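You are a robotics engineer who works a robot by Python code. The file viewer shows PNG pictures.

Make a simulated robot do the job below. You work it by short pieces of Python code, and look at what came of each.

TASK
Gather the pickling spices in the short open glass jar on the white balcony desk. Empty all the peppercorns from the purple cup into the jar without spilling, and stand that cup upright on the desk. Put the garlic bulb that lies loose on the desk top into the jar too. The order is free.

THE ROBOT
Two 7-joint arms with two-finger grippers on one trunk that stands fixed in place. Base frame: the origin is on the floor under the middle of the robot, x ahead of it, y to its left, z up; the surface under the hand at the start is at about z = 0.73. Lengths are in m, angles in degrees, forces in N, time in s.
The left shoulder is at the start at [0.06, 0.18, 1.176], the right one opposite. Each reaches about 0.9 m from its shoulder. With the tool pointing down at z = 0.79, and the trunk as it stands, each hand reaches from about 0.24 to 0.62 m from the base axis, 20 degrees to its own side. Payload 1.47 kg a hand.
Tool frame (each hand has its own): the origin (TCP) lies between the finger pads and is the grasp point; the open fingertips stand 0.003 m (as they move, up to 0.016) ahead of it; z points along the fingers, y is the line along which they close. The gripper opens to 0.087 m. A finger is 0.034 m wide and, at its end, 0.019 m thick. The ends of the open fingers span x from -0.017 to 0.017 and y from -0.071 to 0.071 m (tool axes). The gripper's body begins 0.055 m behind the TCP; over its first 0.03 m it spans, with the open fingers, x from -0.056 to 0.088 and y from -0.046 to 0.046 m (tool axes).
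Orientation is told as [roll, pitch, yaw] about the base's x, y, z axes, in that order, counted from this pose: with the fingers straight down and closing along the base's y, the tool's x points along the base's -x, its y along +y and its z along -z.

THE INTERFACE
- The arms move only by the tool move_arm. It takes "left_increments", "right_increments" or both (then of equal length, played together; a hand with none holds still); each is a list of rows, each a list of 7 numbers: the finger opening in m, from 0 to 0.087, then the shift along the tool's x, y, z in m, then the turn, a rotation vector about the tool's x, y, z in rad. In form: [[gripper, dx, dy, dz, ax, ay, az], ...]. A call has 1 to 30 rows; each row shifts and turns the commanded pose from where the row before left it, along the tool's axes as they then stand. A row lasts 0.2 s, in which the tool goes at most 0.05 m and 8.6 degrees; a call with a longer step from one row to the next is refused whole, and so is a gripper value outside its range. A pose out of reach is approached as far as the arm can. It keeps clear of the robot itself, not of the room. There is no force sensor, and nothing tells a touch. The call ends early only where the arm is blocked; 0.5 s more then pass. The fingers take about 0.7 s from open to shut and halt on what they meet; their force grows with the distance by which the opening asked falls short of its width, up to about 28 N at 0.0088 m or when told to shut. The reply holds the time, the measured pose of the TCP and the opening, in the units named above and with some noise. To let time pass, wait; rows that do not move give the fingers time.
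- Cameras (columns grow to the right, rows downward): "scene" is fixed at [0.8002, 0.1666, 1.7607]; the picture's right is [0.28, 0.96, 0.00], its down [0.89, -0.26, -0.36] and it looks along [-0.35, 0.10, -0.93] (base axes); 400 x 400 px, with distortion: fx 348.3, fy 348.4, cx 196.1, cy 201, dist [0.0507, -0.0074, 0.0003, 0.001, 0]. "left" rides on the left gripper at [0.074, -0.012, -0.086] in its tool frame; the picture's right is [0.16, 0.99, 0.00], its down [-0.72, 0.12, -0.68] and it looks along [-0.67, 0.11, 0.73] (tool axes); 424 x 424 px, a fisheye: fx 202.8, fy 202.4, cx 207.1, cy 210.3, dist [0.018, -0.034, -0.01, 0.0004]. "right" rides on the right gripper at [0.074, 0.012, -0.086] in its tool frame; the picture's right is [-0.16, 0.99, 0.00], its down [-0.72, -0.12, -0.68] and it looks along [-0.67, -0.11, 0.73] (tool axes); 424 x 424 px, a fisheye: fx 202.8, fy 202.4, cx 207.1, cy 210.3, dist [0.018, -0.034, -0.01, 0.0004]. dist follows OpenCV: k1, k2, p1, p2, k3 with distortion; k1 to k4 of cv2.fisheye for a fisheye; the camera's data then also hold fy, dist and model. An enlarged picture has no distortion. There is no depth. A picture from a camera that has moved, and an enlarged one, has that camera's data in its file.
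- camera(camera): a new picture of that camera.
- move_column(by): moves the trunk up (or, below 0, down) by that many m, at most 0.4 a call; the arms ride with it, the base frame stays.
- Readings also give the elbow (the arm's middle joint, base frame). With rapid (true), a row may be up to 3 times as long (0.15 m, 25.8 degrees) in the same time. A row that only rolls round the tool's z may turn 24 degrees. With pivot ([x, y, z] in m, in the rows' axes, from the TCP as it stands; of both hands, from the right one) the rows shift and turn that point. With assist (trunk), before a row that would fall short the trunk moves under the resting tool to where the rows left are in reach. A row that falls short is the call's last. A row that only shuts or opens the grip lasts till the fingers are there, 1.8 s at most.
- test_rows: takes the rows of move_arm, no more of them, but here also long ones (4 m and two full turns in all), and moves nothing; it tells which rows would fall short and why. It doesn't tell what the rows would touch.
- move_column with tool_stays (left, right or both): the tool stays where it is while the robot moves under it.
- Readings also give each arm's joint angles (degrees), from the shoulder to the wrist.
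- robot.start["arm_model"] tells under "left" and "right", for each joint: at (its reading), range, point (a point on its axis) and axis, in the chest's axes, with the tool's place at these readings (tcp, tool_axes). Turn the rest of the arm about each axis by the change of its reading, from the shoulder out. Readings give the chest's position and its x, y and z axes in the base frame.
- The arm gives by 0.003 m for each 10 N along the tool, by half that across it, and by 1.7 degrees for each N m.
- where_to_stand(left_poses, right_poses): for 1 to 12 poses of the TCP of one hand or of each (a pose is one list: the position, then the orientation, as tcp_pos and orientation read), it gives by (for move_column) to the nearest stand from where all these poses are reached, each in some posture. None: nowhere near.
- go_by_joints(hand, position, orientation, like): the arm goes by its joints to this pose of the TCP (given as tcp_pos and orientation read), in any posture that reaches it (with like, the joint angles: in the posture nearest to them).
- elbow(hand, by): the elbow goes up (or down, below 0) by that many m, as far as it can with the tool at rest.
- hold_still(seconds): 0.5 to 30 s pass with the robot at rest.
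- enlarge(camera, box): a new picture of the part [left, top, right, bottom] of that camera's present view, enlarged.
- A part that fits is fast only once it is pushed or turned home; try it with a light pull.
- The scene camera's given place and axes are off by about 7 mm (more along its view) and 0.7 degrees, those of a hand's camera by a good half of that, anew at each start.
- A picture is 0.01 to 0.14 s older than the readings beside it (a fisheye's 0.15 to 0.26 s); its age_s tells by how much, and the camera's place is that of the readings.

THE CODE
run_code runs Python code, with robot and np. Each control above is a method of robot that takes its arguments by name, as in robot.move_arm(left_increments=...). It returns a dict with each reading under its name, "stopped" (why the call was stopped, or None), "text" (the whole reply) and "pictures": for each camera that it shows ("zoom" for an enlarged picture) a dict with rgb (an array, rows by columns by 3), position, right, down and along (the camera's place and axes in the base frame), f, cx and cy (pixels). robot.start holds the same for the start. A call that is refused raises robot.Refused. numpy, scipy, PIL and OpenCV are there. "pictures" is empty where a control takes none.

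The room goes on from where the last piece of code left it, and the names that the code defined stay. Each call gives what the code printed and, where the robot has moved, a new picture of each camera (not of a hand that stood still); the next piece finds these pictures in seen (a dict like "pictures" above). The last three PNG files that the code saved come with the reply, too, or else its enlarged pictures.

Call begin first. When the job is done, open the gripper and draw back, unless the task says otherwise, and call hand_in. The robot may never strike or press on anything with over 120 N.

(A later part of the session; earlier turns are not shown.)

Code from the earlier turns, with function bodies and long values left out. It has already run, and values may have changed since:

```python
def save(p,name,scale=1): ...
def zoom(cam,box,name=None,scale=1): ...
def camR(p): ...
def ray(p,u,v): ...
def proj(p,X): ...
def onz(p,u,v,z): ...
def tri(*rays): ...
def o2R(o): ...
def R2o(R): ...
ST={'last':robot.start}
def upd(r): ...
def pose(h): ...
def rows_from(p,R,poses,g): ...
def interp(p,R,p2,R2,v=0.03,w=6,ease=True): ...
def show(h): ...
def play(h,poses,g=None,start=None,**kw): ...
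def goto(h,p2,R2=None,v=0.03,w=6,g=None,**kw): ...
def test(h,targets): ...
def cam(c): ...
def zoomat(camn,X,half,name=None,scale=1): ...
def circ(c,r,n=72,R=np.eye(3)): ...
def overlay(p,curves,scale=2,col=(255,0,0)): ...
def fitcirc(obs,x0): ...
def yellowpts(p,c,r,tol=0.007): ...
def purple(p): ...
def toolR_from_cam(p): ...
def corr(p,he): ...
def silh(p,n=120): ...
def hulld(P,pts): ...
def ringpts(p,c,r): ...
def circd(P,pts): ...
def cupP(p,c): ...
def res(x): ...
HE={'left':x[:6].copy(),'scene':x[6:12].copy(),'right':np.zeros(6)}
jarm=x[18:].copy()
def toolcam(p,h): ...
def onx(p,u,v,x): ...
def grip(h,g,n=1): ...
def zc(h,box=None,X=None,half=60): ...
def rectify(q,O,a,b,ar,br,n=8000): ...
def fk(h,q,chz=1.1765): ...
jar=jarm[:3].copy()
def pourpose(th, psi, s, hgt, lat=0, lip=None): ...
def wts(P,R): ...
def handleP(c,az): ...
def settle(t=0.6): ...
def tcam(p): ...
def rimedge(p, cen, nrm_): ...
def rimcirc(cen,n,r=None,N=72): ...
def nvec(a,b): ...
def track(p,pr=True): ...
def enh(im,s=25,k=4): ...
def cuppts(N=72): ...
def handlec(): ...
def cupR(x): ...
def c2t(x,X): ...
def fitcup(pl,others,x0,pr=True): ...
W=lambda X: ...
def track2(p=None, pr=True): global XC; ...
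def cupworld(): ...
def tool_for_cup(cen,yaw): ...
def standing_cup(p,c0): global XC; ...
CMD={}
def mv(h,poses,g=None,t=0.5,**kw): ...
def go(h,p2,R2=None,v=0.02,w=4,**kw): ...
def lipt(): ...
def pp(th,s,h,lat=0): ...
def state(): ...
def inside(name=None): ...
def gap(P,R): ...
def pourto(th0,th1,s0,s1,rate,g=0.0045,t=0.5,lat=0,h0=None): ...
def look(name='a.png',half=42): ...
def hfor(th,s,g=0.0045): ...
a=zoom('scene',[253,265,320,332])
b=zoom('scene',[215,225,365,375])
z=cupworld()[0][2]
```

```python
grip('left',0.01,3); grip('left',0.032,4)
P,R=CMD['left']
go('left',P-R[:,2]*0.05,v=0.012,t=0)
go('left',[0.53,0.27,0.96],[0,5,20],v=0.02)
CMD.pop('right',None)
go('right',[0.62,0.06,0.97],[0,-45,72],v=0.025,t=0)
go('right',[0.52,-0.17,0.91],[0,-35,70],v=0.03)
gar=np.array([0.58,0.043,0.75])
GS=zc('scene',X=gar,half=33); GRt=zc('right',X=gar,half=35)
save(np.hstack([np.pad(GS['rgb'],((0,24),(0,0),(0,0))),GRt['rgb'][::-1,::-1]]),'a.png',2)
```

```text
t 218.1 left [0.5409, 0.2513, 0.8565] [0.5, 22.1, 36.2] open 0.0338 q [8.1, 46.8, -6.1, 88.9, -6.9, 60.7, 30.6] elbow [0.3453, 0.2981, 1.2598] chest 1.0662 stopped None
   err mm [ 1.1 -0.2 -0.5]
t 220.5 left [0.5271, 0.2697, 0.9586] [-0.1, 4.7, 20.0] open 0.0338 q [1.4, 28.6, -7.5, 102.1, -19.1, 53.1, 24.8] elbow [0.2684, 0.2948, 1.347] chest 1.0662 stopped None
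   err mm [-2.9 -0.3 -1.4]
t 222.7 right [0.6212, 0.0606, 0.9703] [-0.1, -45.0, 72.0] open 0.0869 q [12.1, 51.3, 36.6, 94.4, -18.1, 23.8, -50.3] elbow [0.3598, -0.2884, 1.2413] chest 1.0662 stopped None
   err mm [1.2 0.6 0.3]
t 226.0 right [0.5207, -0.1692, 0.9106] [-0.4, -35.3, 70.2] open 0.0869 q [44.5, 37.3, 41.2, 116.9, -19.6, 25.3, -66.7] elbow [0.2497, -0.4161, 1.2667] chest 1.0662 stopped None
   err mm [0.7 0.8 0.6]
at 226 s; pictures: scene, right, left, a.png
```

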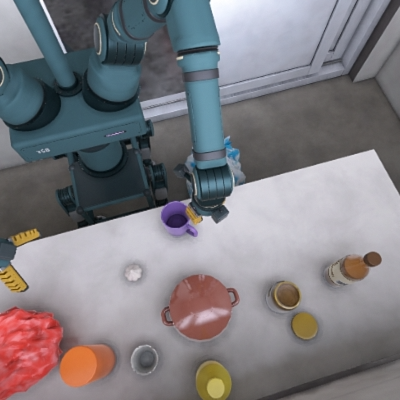

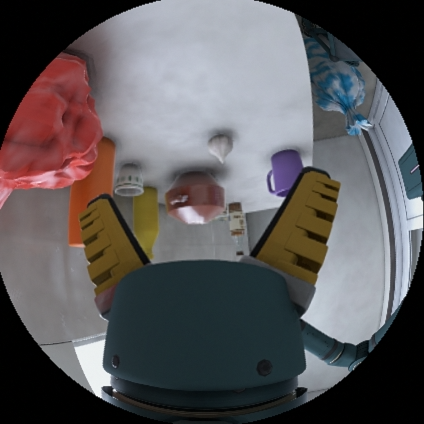

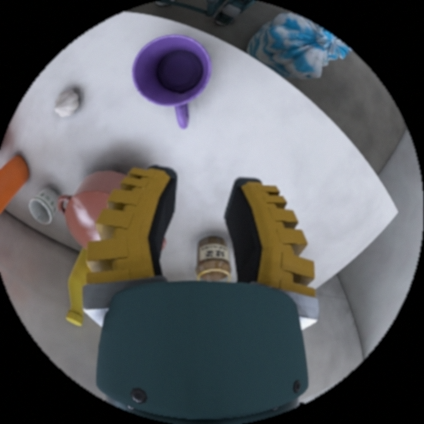

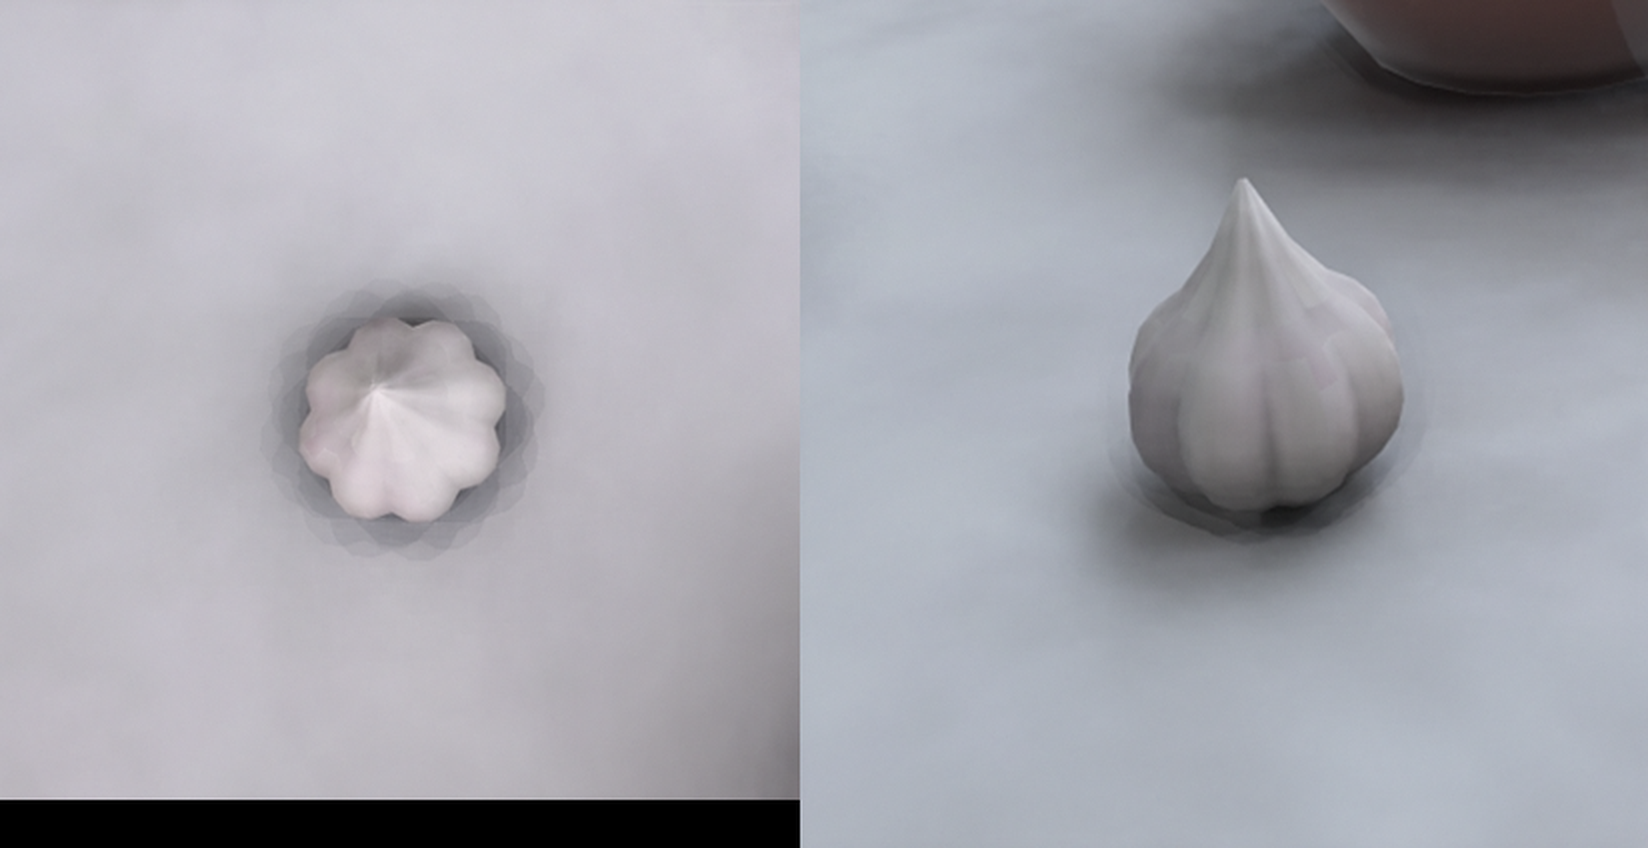

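```python
go('left',[0.52,0.06,0.93],[0,0,-5],v=0.025,g=0.075)
GL1=zc('left',X=gar,half=40)
Rq=o2R([0,-20,-5])
go('left',gar-Rq[:,2]*0.09,Rq,v=0.02)
GL2=zc('left',X=gar,half=55)
save(np.hstack([GL1['rgb'],GL2['rgb']]),'a.png',2)
```

```text
t 229.3 left [0.5179, 0.0589, 0.9293] [0.1, -0.1, -5.1] open 0.076 q [-16.0, 37.9, 0.2, 106.8, -28.2, 44.7, 33.0] elbow [0.3058, 0.2075, 1.3378] chest 1.0662 stopped None
   err mm [-2.1 -1.1 -0.7]
t 231.7 left [0.5509, 0.0455, 0.8327] [0.1, -20.0, -4.9] open 0.076 q [-34.0, 51.6, -24.9, 113.5, -44.7, 5.7, 55.9] elbow [0.3219, 0.0988, 1.3066] chest 1.0662 stopped None
   err mm [ 1.6 -0.2 -1.9]
at 232 s; pictures: scene, left, a.png
```

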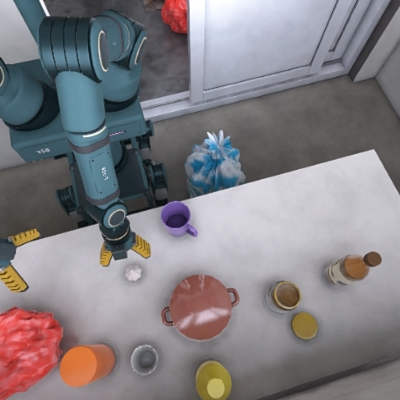

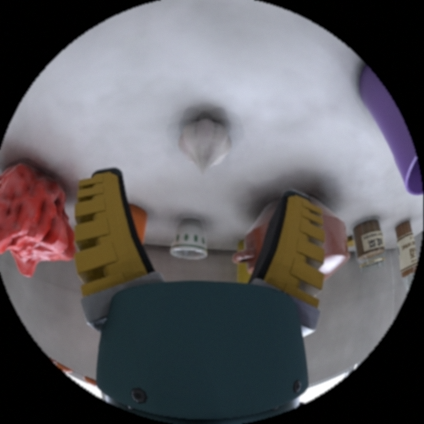

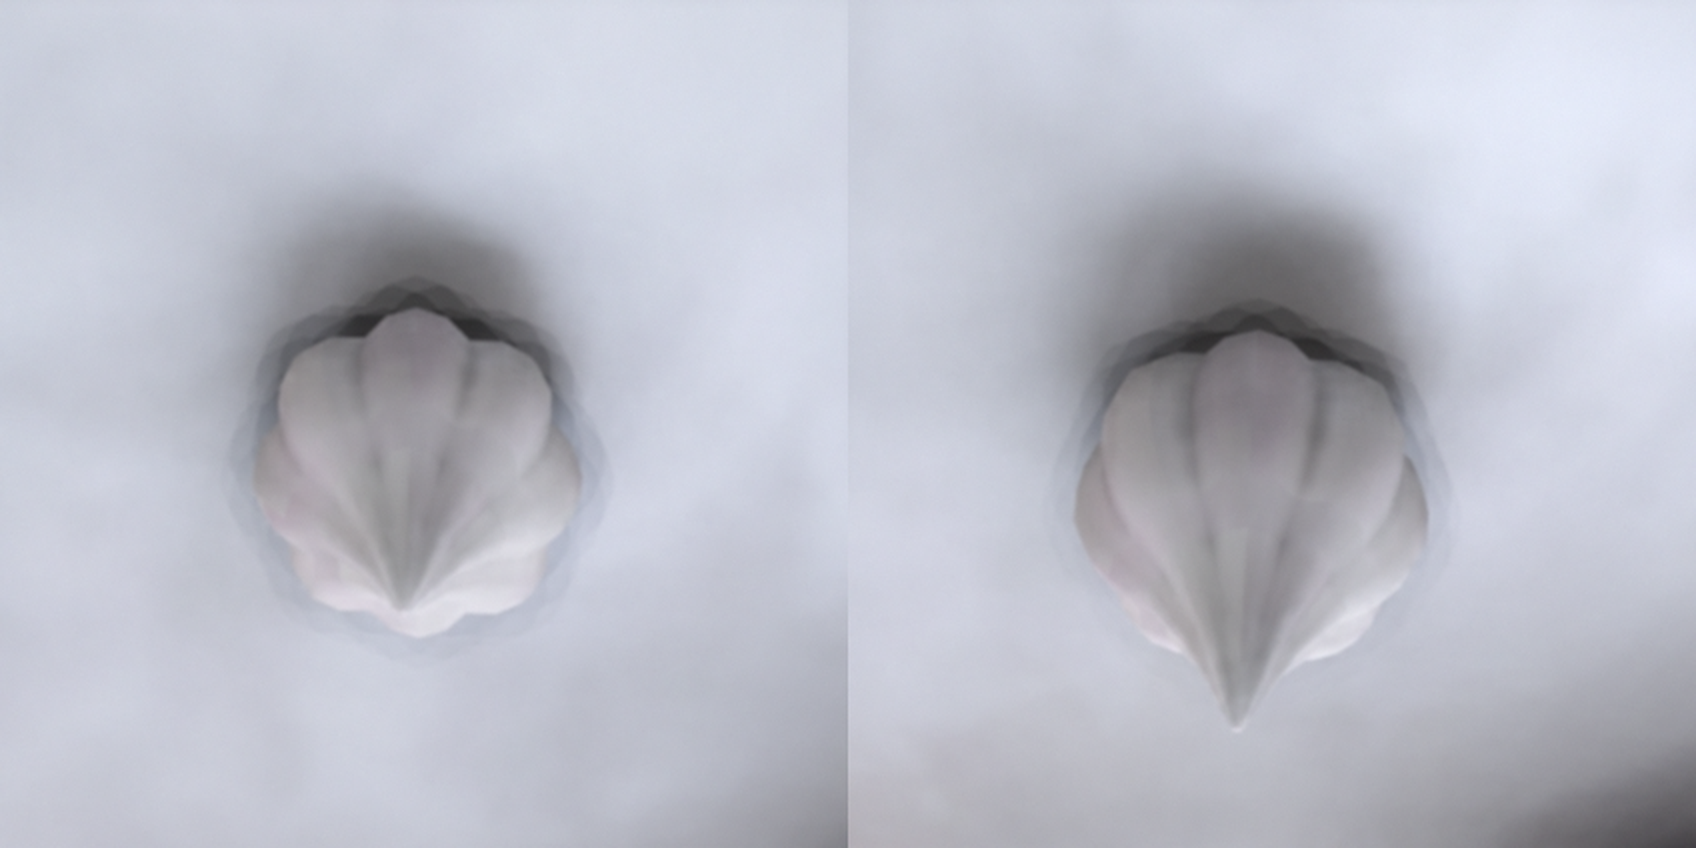

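```python
q1=corr(GL1,HE['left']); q2=corr(GL2,HE['left']); qs=corr(GS,HE['scene']); qr=corr(GRt,HE['right'])
def px(u,v): return (u/2-0.25,v/2-0.25)
tip=tri(ray(q1,*px(402,608)),ray(q2,*px(1237-848,730)),ray(qs,*px(377,388)),ray(qr,*px(848-(1243-800),848-179))); print('tip',tip)
A=tri(ray(q1,*px(254,483)),ray(q2,*px(1075-848,515))); B=tri(ray(q1,*px(581,485)),ray(q2,*px(1428-848,520))); print(A,B,np.linalg.norm(A[0]-B[0]),(A[0]+B[0])/2,np.degrees(np.arctan2(*(B[0]-A[0])[[1,0]])))
print('ctr',tri(ray(q1,*px(417,477)),ray(qs,*px(403,420)),ray(qr,*px(848-(1266-800),848-390))))
```

```text
tip (array([0.5823, 0.0448, 0.7849]), [0.0014714136406425032, 0.0013322201128875976, 0.0008092069328245542, 0.0005435423359909787])
(array([0.5791, 0.0208, 0.7555]), [0.00020682341921774558, 0.0002068234192177567]) (array([0.5781, 0.0687, 0.7517]), [5.16480721817805e-05, 5.1648072181788464e-05]) 0.04806092021523041 [0.5786 0.0447 0.7536] 91.1499307301481
ctr (array([0.5824, 0.0443, 0.7448]), [0.0005545090144844433, 0.00047972492832021416, 0.0002943251819752015])
at 232 s; pictures: none, as the robot has not moved
```

```python
gar=np.array([0.5815,0.0447,0.747]); Rq=o2R([0,-20,22]); Pq=gar-Rq[:,2]*0.008
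go('left',Pq-Rq[:,2]*0.05,Rq,v=0.015,g=0.068)
go('left',Pq+[0,0,0.003],Rq,v=0.008)
b=zc('left',[130,120,290,280]); a=zc('right',X=gar,half=35)
P,R=pose('left')
ring=circ(gar,0.0245,24)
save(np.hstack([overlay(corr(b,HE['left']),[ring,P[None]+R[:,2]*0.008],2),overlay(corr(a,HE['right']),[ring],2)[::-1,::-1]]),'a.png')
print(R.T@(gar-P))
```

```text
t 234.4 left [0.5652, 0.0376, 0.8027] [0.3, -20.2, 21.9] open 0.0688 q [-40.8, 61.9, -31.1, 106.1, -29.3, 11.6, 73.5] elbow [0.3258, 0.0362, 1.2711] chest 1.0662 stopped None
   err mm [2.1 0.3 1.2]
t 237.0 left [0.5785, 0.0426, 0.7579] [0.3, -20.2, 21.9] open 0.0688 q [-37.5, 68.3, -30.9, 101.4, -28.7, 9.0, 73.2] elbow [0.3484, 0.0295, 1.2331] chest 1.0662 stopped None
   err mm [-0.5 -1.1  0.4]
[0.0004 0.0008 0.0115]
at 237 s; pictures: scene, left, a.png
```

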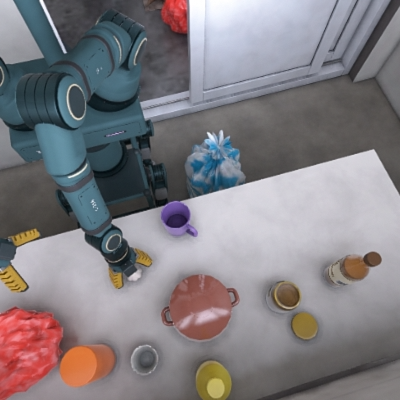

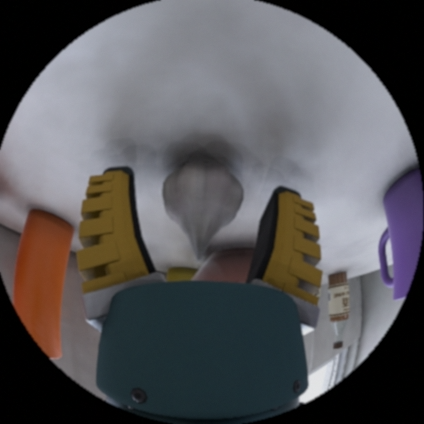

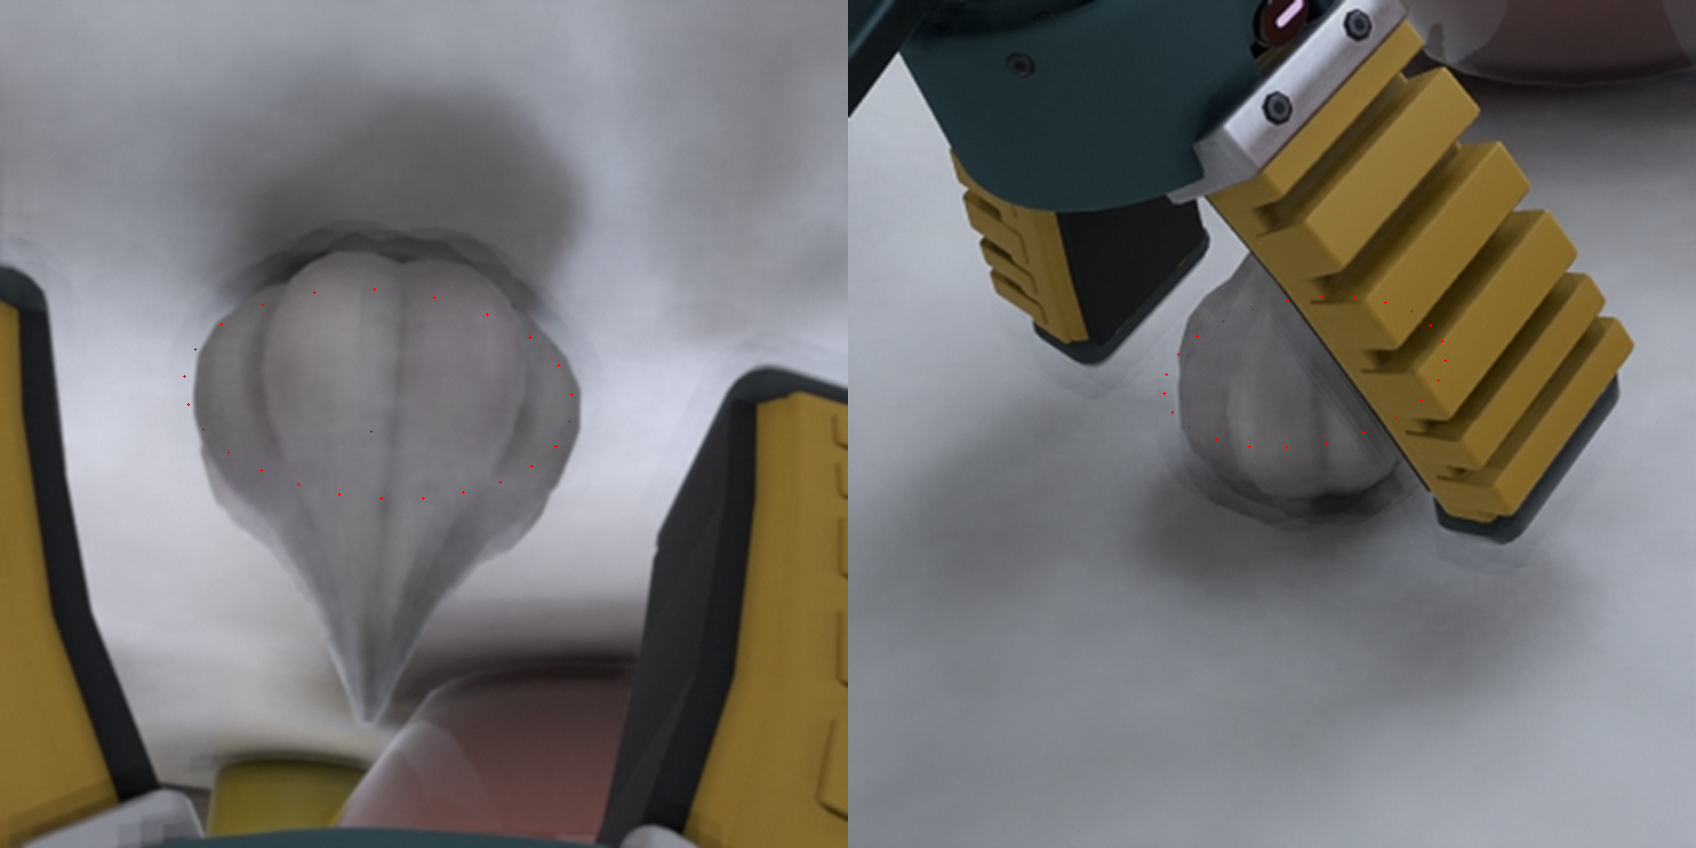

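```python
go('left',Pq+Rq[:,1]*0.0008,Rq,v=0.003)
GB0=zc('left',[130,120,290,280]); P0,R0g=pose('left')
for g in (0.056,0.050,0.046,0.041):
    grip('left',g,3); print(g,ST['last']['left_opening'])
settle(0.5); show('left')
GB1=zc('left',[130,120,290,280])
go('left',CMD['left'][0]+[0,0,0.03],v=0.008); settle(1)
GB2=zc('left',[130,120,290,280]); show('left')
save(np.hstack([GB0['rgb'],GB1['rgb'],GB2['rgb']]),'a.png',1.4)
save(zc('right',X=gar+[0,0,0.03],half=35)['rgb'][::-1,::-1],'b.png',1.5)
```

```text
t 238.1 left [0.5792, 0.0439, 0.7545] [0.0, -19.8, 22.0] open 0.0688 q [-36.8, 68.5, -30.5, 101.2, -28.7, 8.5, 73.0] elbow [0.3525, 0.033, 1.2289] chest 1.0662 stopped None
   err mm [ 0.5 -0.5 -0. ]
0.056 0.0573
0.05 0.0516
0.046 0.0472
0.041 0.0427
t 243.6 left [0.5784, 0.045, 0.7541] [0.0, -19.8, 22.0] open 0.0427 q [-36.7, 68.4, -30.5, 101.2, -28.7, 8.5, 73.0] elbow [0.3521, 0.0319, 1.2275] chest 1.0662 stopped None
t 245.6 left [0.5794, 0.0452, 0.7838] [0.0, -19.8, 22.0] open 0.0427 q [-37.4, 64.1, -30.0, 102.9, -28.8, 11.1, 71.5] elbow [0.3427, 0.0443, 1.2557] chest 1.0662 stopped None
   err mm [ 0.6  0.9 -0.7]
t 246.6 left [0.5793, 0.0452, 0.7837] [0.0, -19.8, 22.0] open 0.0427 q [-37.4, 64.1, -30.0, 102.9, -28.8, 11.1, 71.5] elbow [0.3422, 0.0415, 1.2549] chest 1.0662 stopped None
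at 247 s; pictures: scene, left, a.png, b.png
```

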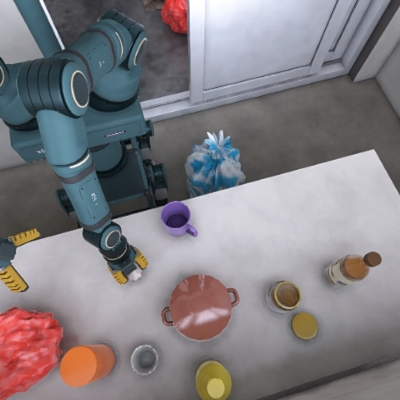

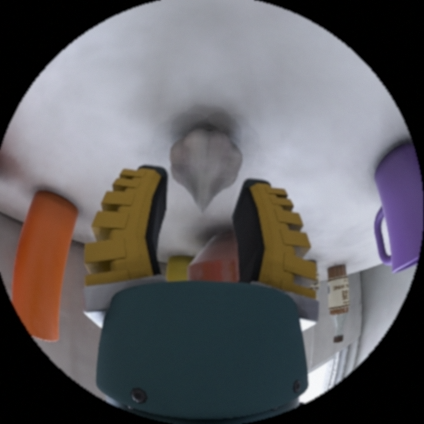

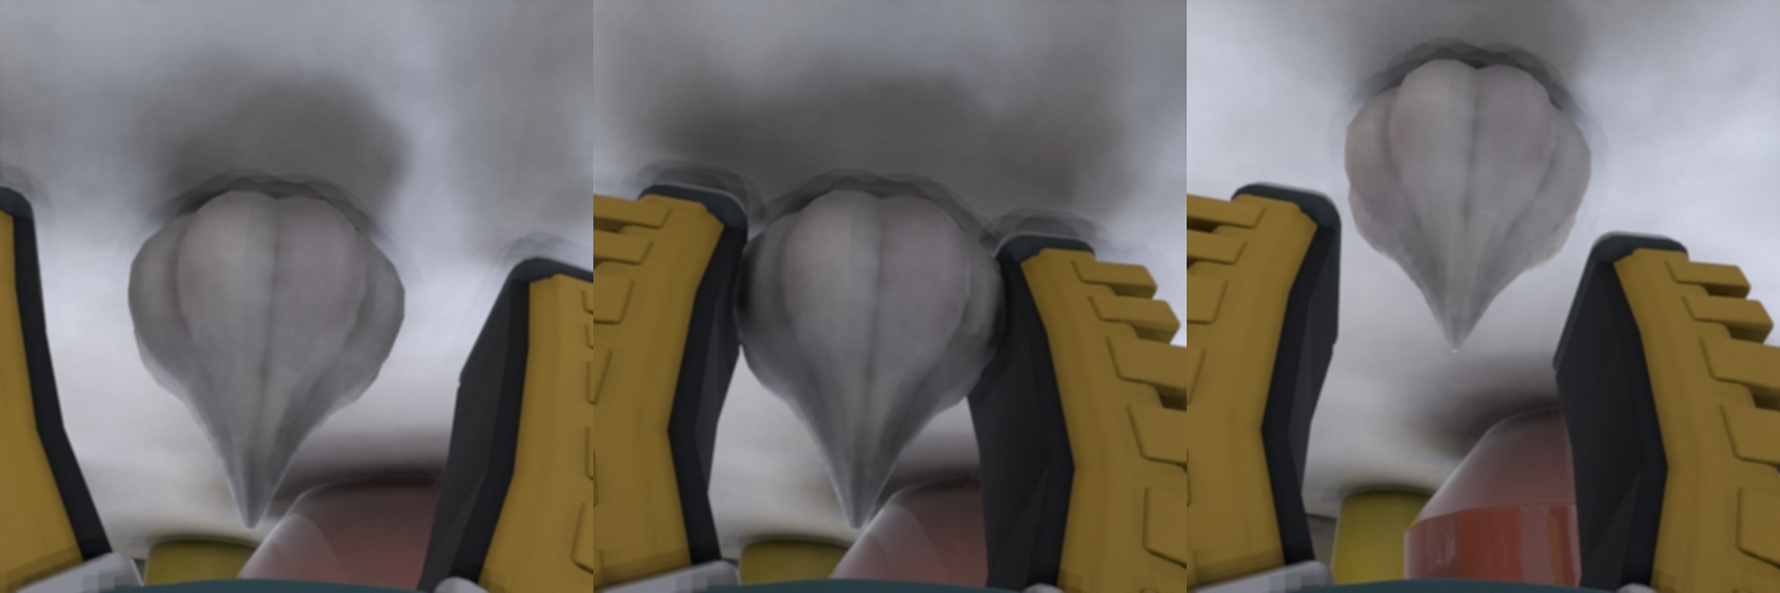

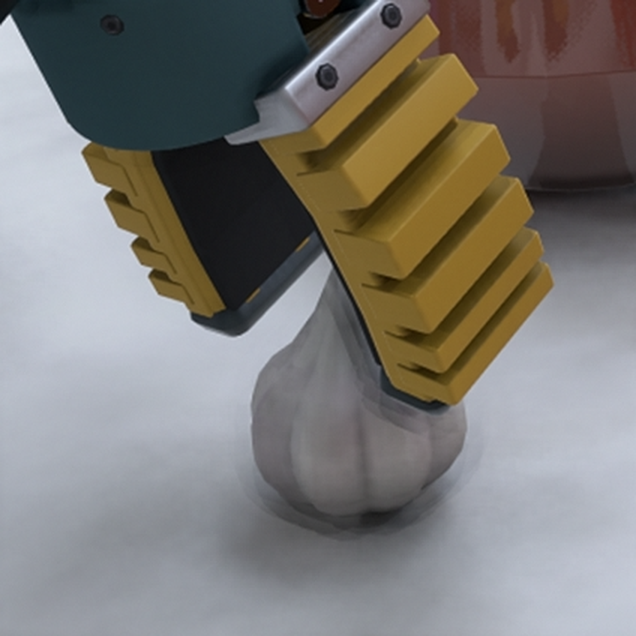

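```python
grip('left',0.062,4)
go('left',Pq+Rq[:,1]*0.0008,Rq,v=0.008)
GB0=zc('left',[130,120,290,280])
for g in (0.046,0.041,0.037,0.033):
    grip('left',g,3); print(g,ST['last']['left_opening'])
settle(0.5); show('left')
GB1=zc('left',[130,120,290,280]); P0,R0g=pose('left')
go('left',CMD['left'][0]+[0,0,0.02],v=0.006); settle(1)
GB2=zc('left',[130,120,290,280]); show('left')
save(np.hstack([GB0['rgb'],GB1['rgb'],GB2['rgb']]),'a.png',1.4)
save(zc('right',X=gar+[0,0,0.02],half=35)['rgb'][::-1,::-1],'b.png',1.5)
```

```text
t 250.0 left [0.5775, 0.0446, 0.7552] [0.0, -19.8, 22.0] open 0.0627 q [-36.9, 68.5, -30.7, 101.4, -28.0, 8.3, 72.4] elbow [0.3555, 0.0312, 1.2298] chest 1.0662 stopped None
   err mm [-1.2  0.2  0.7]
0.046 0.0475
0.041 0.0427
0.037 0.0417
0.033 0.0398
t 255.1 left [0.5788, 0.044, 0.7558] [0.0, -19.8, 22.0] open 0.0398 q [-37.0, 68.4, -30.8, 101.4, -28.0, 8.4, 72.4] elbow [0.3501, 0.0292, 1.2307] chest 1.0662 stopped None
t 256.8 left [0.5781, 0.044, 0.7738] [0.0, -19.8, 22.0] open 0.0394 q [-37.6, 65.7, -30.5, 102.6, -28.0, 10.0, 71.5] elbow [0.3418, 0.037, 1.2461] chest 1.0662 stopped None
   err mm [-0.2 -0.5 -0.9]
t 257.8 left [0.5781, 0.0441, 0.7737] [0.0, -19.8, 22.0] open 0.0394 q [-37.6, 65.7, -30.5, 102.6, -28.0, 9.9, 71.5] elbow [0.3418, 0.037, 1.2461] chest 1.0662 stopped None
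at 258 s; pictures: scene, left, a.png, b.png
```

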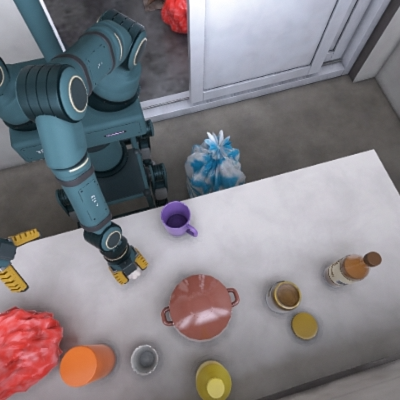

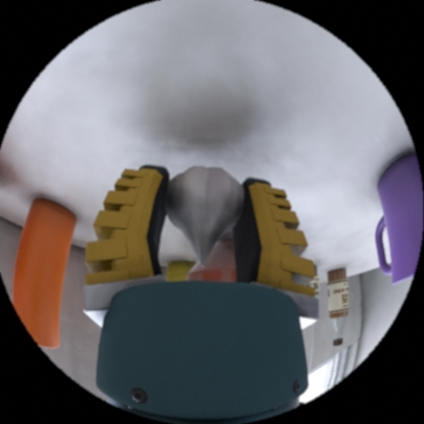

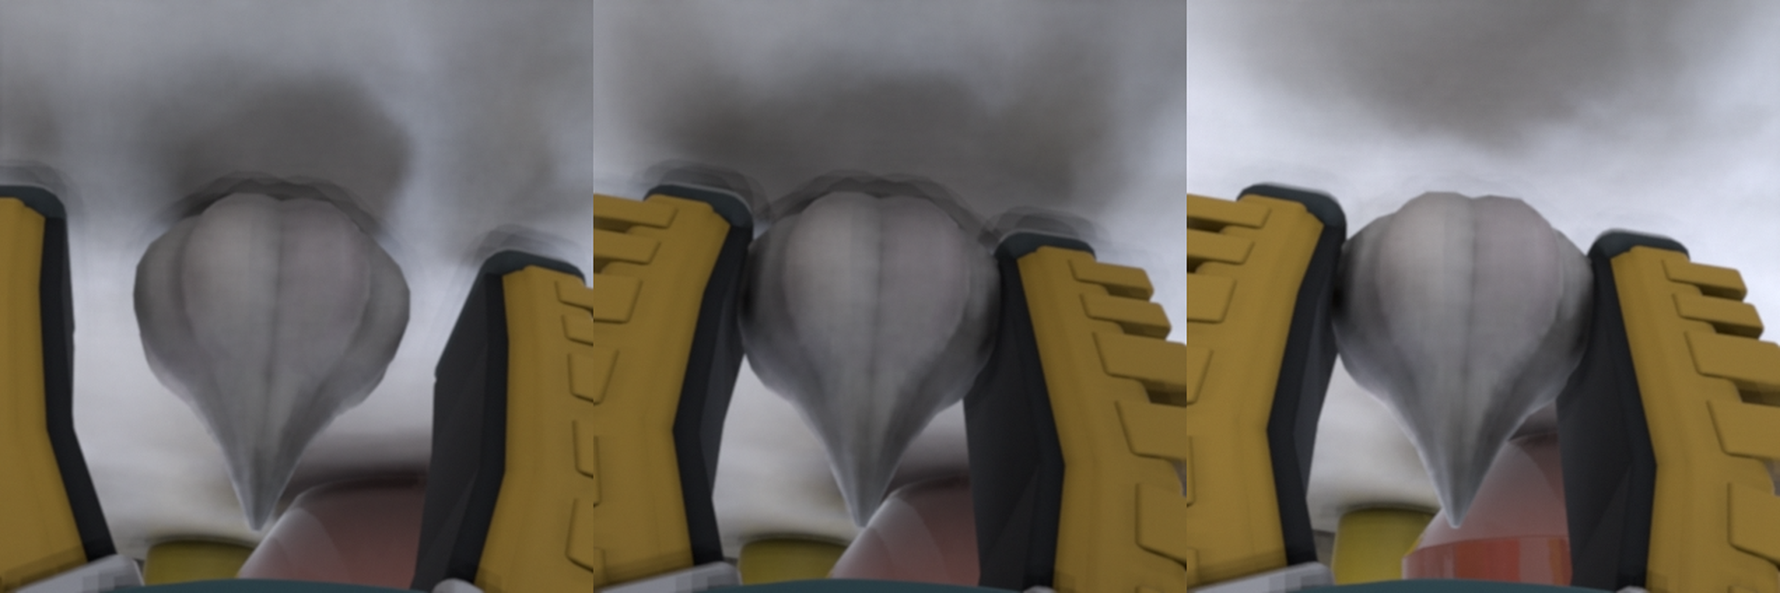

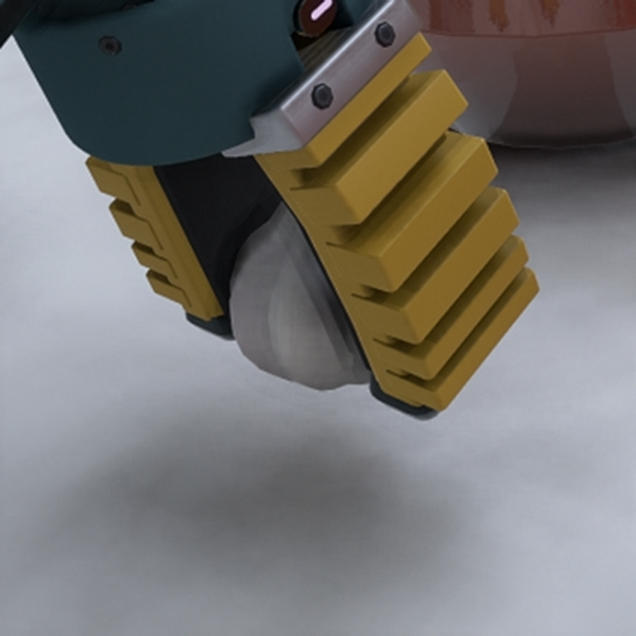

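```python
Gt=R0g.T@(gar-P0); print(Gt); Gt[1]=0.0015
Rj=o2R([0,-20,20])
rim=jar+[0,0,0.017]
def gp(off): return rim+np.array(off)-Rj@Gt
go('left',[0.56,0.06,0.93],Rq,v=0.02,t=0)
go('left',[0.58,0.30,0.94],Rj,v=0.025,t=0)
go('left',gp([-0.06,-0.02,0.075]),Rj,v=0.02)
test('left',[(gp([0,0,0.05]),Rj),(gp([0,0,0.012]),Rj)])
go('right',[0.62,0.06,0.97],[0,-45,72],v=0.03,t=0)
go('right',[0.71,0.19,0.935],[0,-45,72],v=0.025)
GB3=zc('left',[130,120,290,280]); JL=zc('left',X=jar,half=55)
RJ2=zc('right',X=rim,half=42)
save(np.hstack([GB3['rgb'],overlay(corr(JL,HE['left']),[circ(jar,jarm[3],30),circ(rim,0.0305,30)],1),overlay(corr(RJ2,HE['right']),[circ(jar,jarm[3],30),circ(rim,0.0305,30)],1)[::-1,::-1]]),'a.png',1.4)
```

```text
[ 0.0004 -0.0004  0.0092]
t 260.4 left [0.56, 0.0603, 0.9302] [0.0, -19.8, 22.0] open 0.0394 q [-40.8, 42.4, -28.3, 109.7, -31.0, 25.7, 66.7] elbow [0.2773, 0.1107, 1.3527] chest 1.0662 stopped None
   err mm [0.  0.3 0.2]
t 263.7 left [0.5793, 0.3001, 0.939] [0.0, -20.4, 20.0] open 0.0394 q [-8.4, 29.9, -22.4, 108.5, -31.3, 22.0, 34.6] elbow [0.2695, 0.2682, 1.349] chest 1.0662 stopped None
   err mm [-0.7  0.1 -1. ]
t 266.8 left [0.7037, 0.4027, 0.9228] [0.0, -20.3, 20.0] open 0.0394 q [11.9, 46.8, -8.6, 70.5, -20.9, 37.8, 13.8] elbow [0.3431, 0.3185, 1.2521] chest 1.0662 stopped None
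   err mm [0.2 0.2 0.7]
every row is in reach
t 269.6 right [0.6205, 0.0629, 0.9702] [0.0, -44.7, 71.9] open 0.0869 q [11.6, 51.4, 36.3, 94.0, -18.0, 24.2, -50.1] elbow [0.3619, -0.2862, 1.2432] chest 1.0662 stopped None
   err mm [0.5 2.9 0.2]
t 272.2 right [0.7098, 0.1903, 0.934] [0.0, -44.7, 71.9] open 0.0869 q [-6.6, 73.5, 31.8, 56.6, -19.3, 35.1, -48.6] elbow [0.411, -0.1479, 1.1551] chest 1.0662 stopped None
   err mm [-0.2  0.3 -1. ]
at 272 s; pictures: scene, right, left, a.png
```

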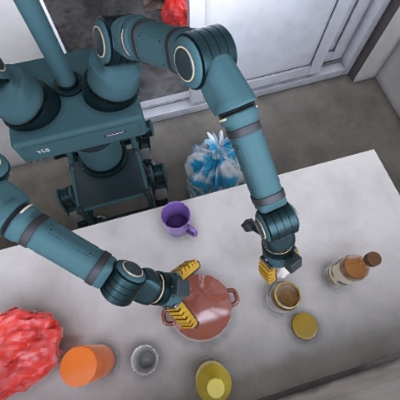

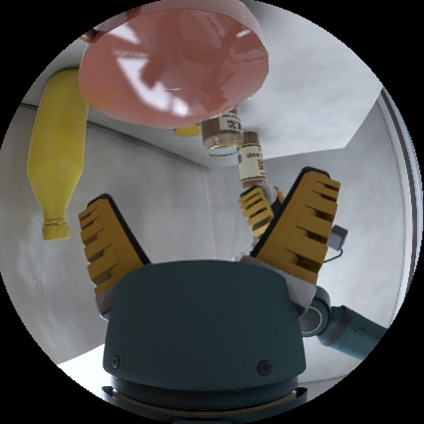

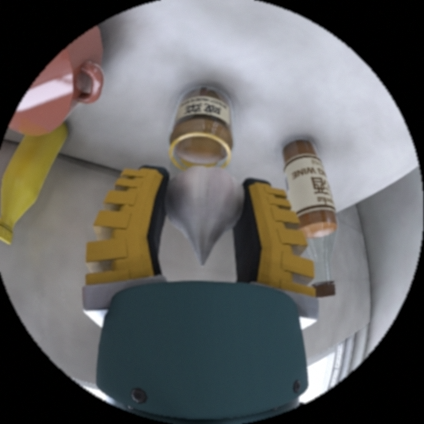

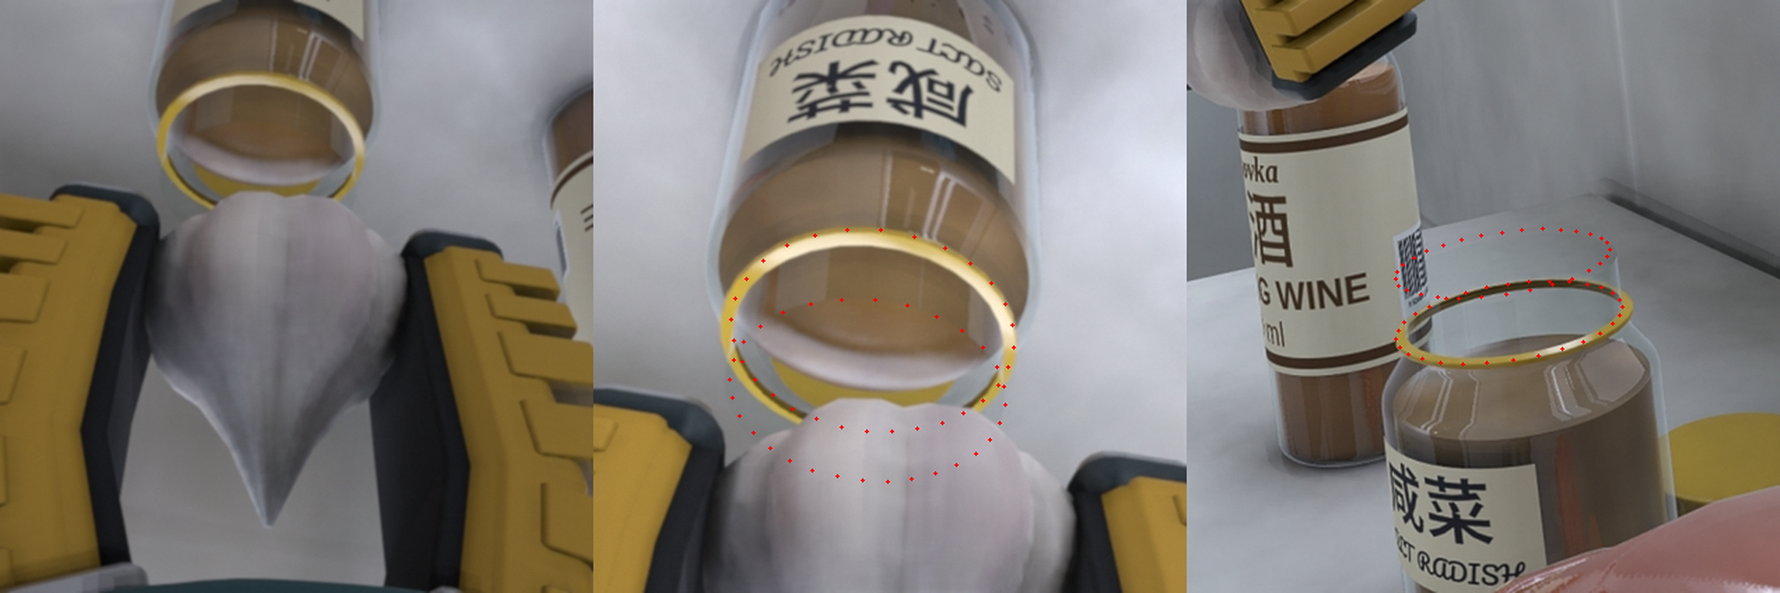

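```python
def gstate():
    P,R=pose('left'); d=R@Gt+P-rim; print('bulb - rim mm',(d*1000).round(1)); return d
def glook():
    P,R=pose('left'); G=R@Gt+P
    b=zc('left',[125,90,285,250]); a=zc('right',X=rim+[0,0,0.005],half=36)
    save(np.hstack([overlay(corr(b,HE['left']),[circ(jar,jarm[3],30),circ(rim,0.0305,30),circ(G,0.0245,16)],2),overlay(corr(a,HE['right']),[circ(jar,jarm[3],30),circ(rim,0.0305,30),circ(G,0.0245,16)],2)[::-1,::-1]]),'a.png')
go('left',gp([0,0,0.05]),Rj,v=0.012); gstate()
go('left',gp([0,0,0.018]),Rj,v=0.006); gstate(); glook()
```

```text
t 274.6 left [0.762, 0.4218, 0.8977] [0.0, -20.1, 19.9] open 0.0394 q [15.5, 61.5, -5.6, 44.1, -18.2, 48.9, 8.4] elbow [0.3835, 0.3146, 1.1653] chest 1.0662 stopped None
   err mm [-1.5 -0.7  0.6]
bulb - rim mm [-1.5 -0.7 50.6]
t 277.0 left [0.763, 0.4235, 0.8626] [0.0, -20.1, 19.9] open 0.0394 q [16.5, 64.6, -5.7, 43.4, -18.2, 46.3, 8.4] elbow [0.3893, 0.3141, 1.1457] chest 1.0662 stopped None
   err mm [-0.5  1.  -2.5]
bulb - rim mm [-0.5  1.  15.5]
at 277 s; pictures: scene, left, a.png
```

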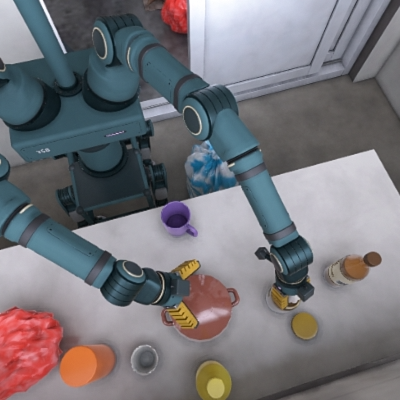

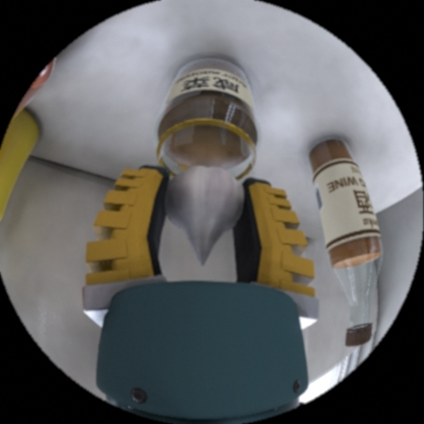

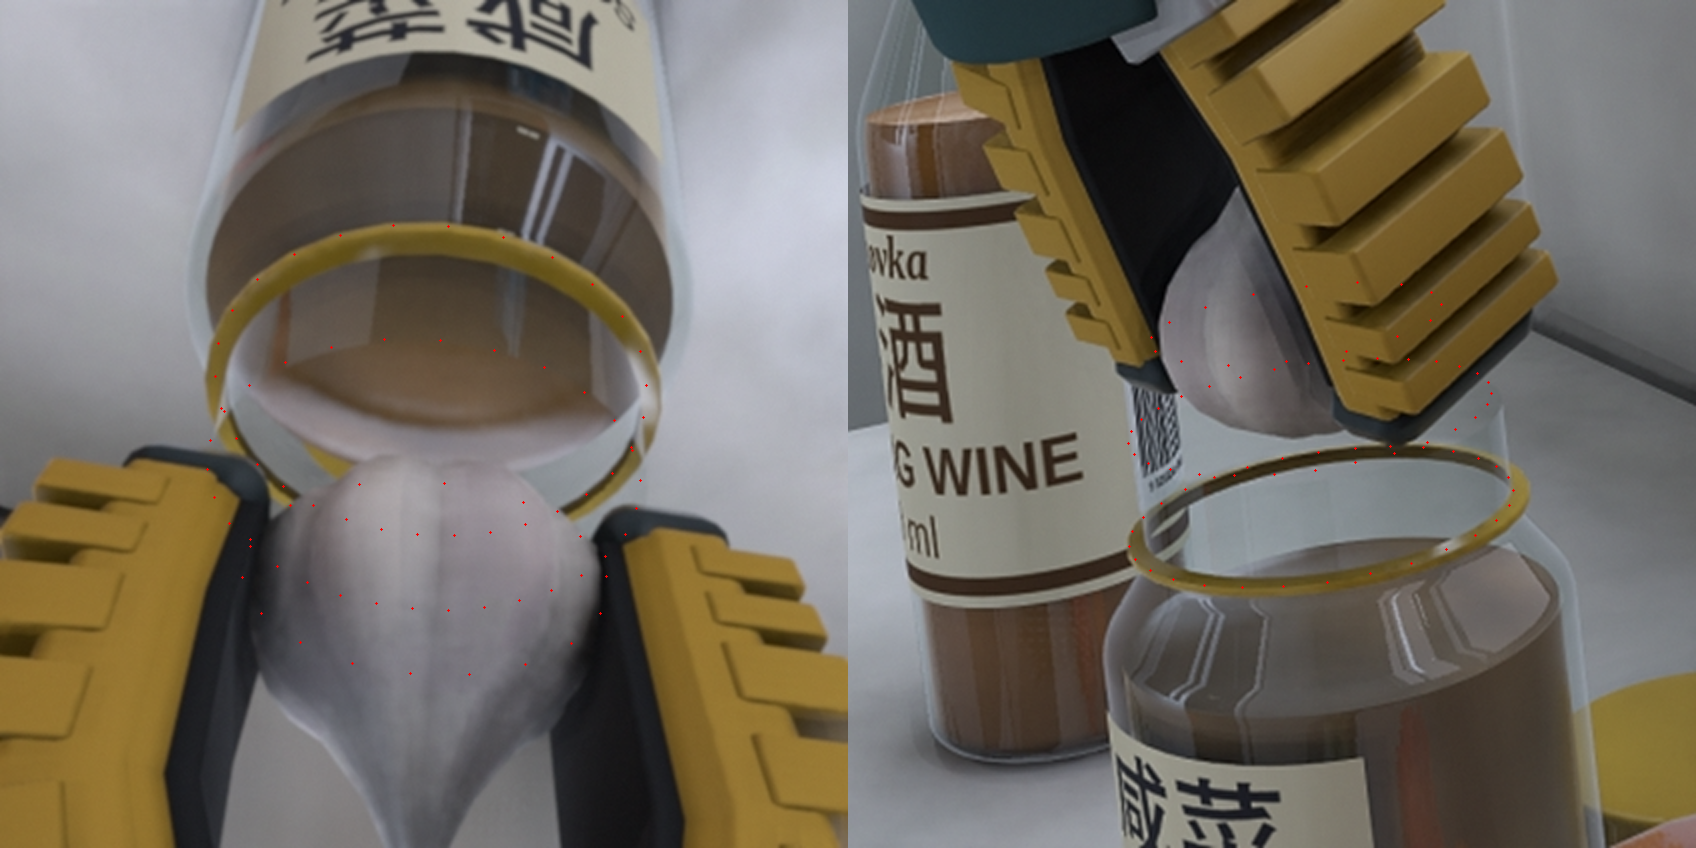

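```python
grip('left',0.039,3); grip('left',0.054,4); settle(1.0); show('left')
a=zc('right',X=rim-[0,0,0.015],half=40); b=zc('left',[125,70,285,230])
go('left',CMD['left'][0]+[-0.015,-0.005,0.06],v=0.012)
go('left',[0.64,0.39,0.96],[0,-10,15],v=0.02,g=0.08)
s_=zoom('scene',[253,265,320,332]); l_=zc('left',X=jar-[0,0,0.03],half=50)
save(np.hstack([a['rgb'][::-1,::-1],b['rgb']]),'a.png',1.8)
save(np.hstack([np.pad(s_['rgb'],((0,24),(0,0),(0,0))),l_['rgb'][::-1,::-1]]),'b.png',1.8)
```

```text
t 280.3 left [0.763, 0.4235, 0.8627] [0.0, -20.2, 19.9] open 0.0557 q [16.5, 64.6, -5.7, 43.4, -18.2, 46.3, 8.4] elbow [0.3893, 0.3141, 1.1457] chest 1.0662 stopped None
t 282.6 left [0.7478, 0.4179, 0.9236] [0.0, -20.1, 19.9] open 0.0557 q [14.0, 55.9, -6.5, 51.5, -18.4, 47.4, 9.6] elbow [0.3721, 0.3131, 1.2004] chest 1.0662 stopped None
   err mm [-0.5  0.1 -0.7]
t 285.2 left [0.6397, 0.3892, 0.9612] [0.1, -10.0, 14.9] open 0.0799 q [13.2, 37.6, -4.7, 78.8, -20.9, 49.3, 8.4] elbow [0.3046, 0.3302, 1.2923] chest 1.0636 stopped None
   err mm [-0.3 -0.8  1.2]
at 285 s; pictures: scene, left, a.png, b.png
```

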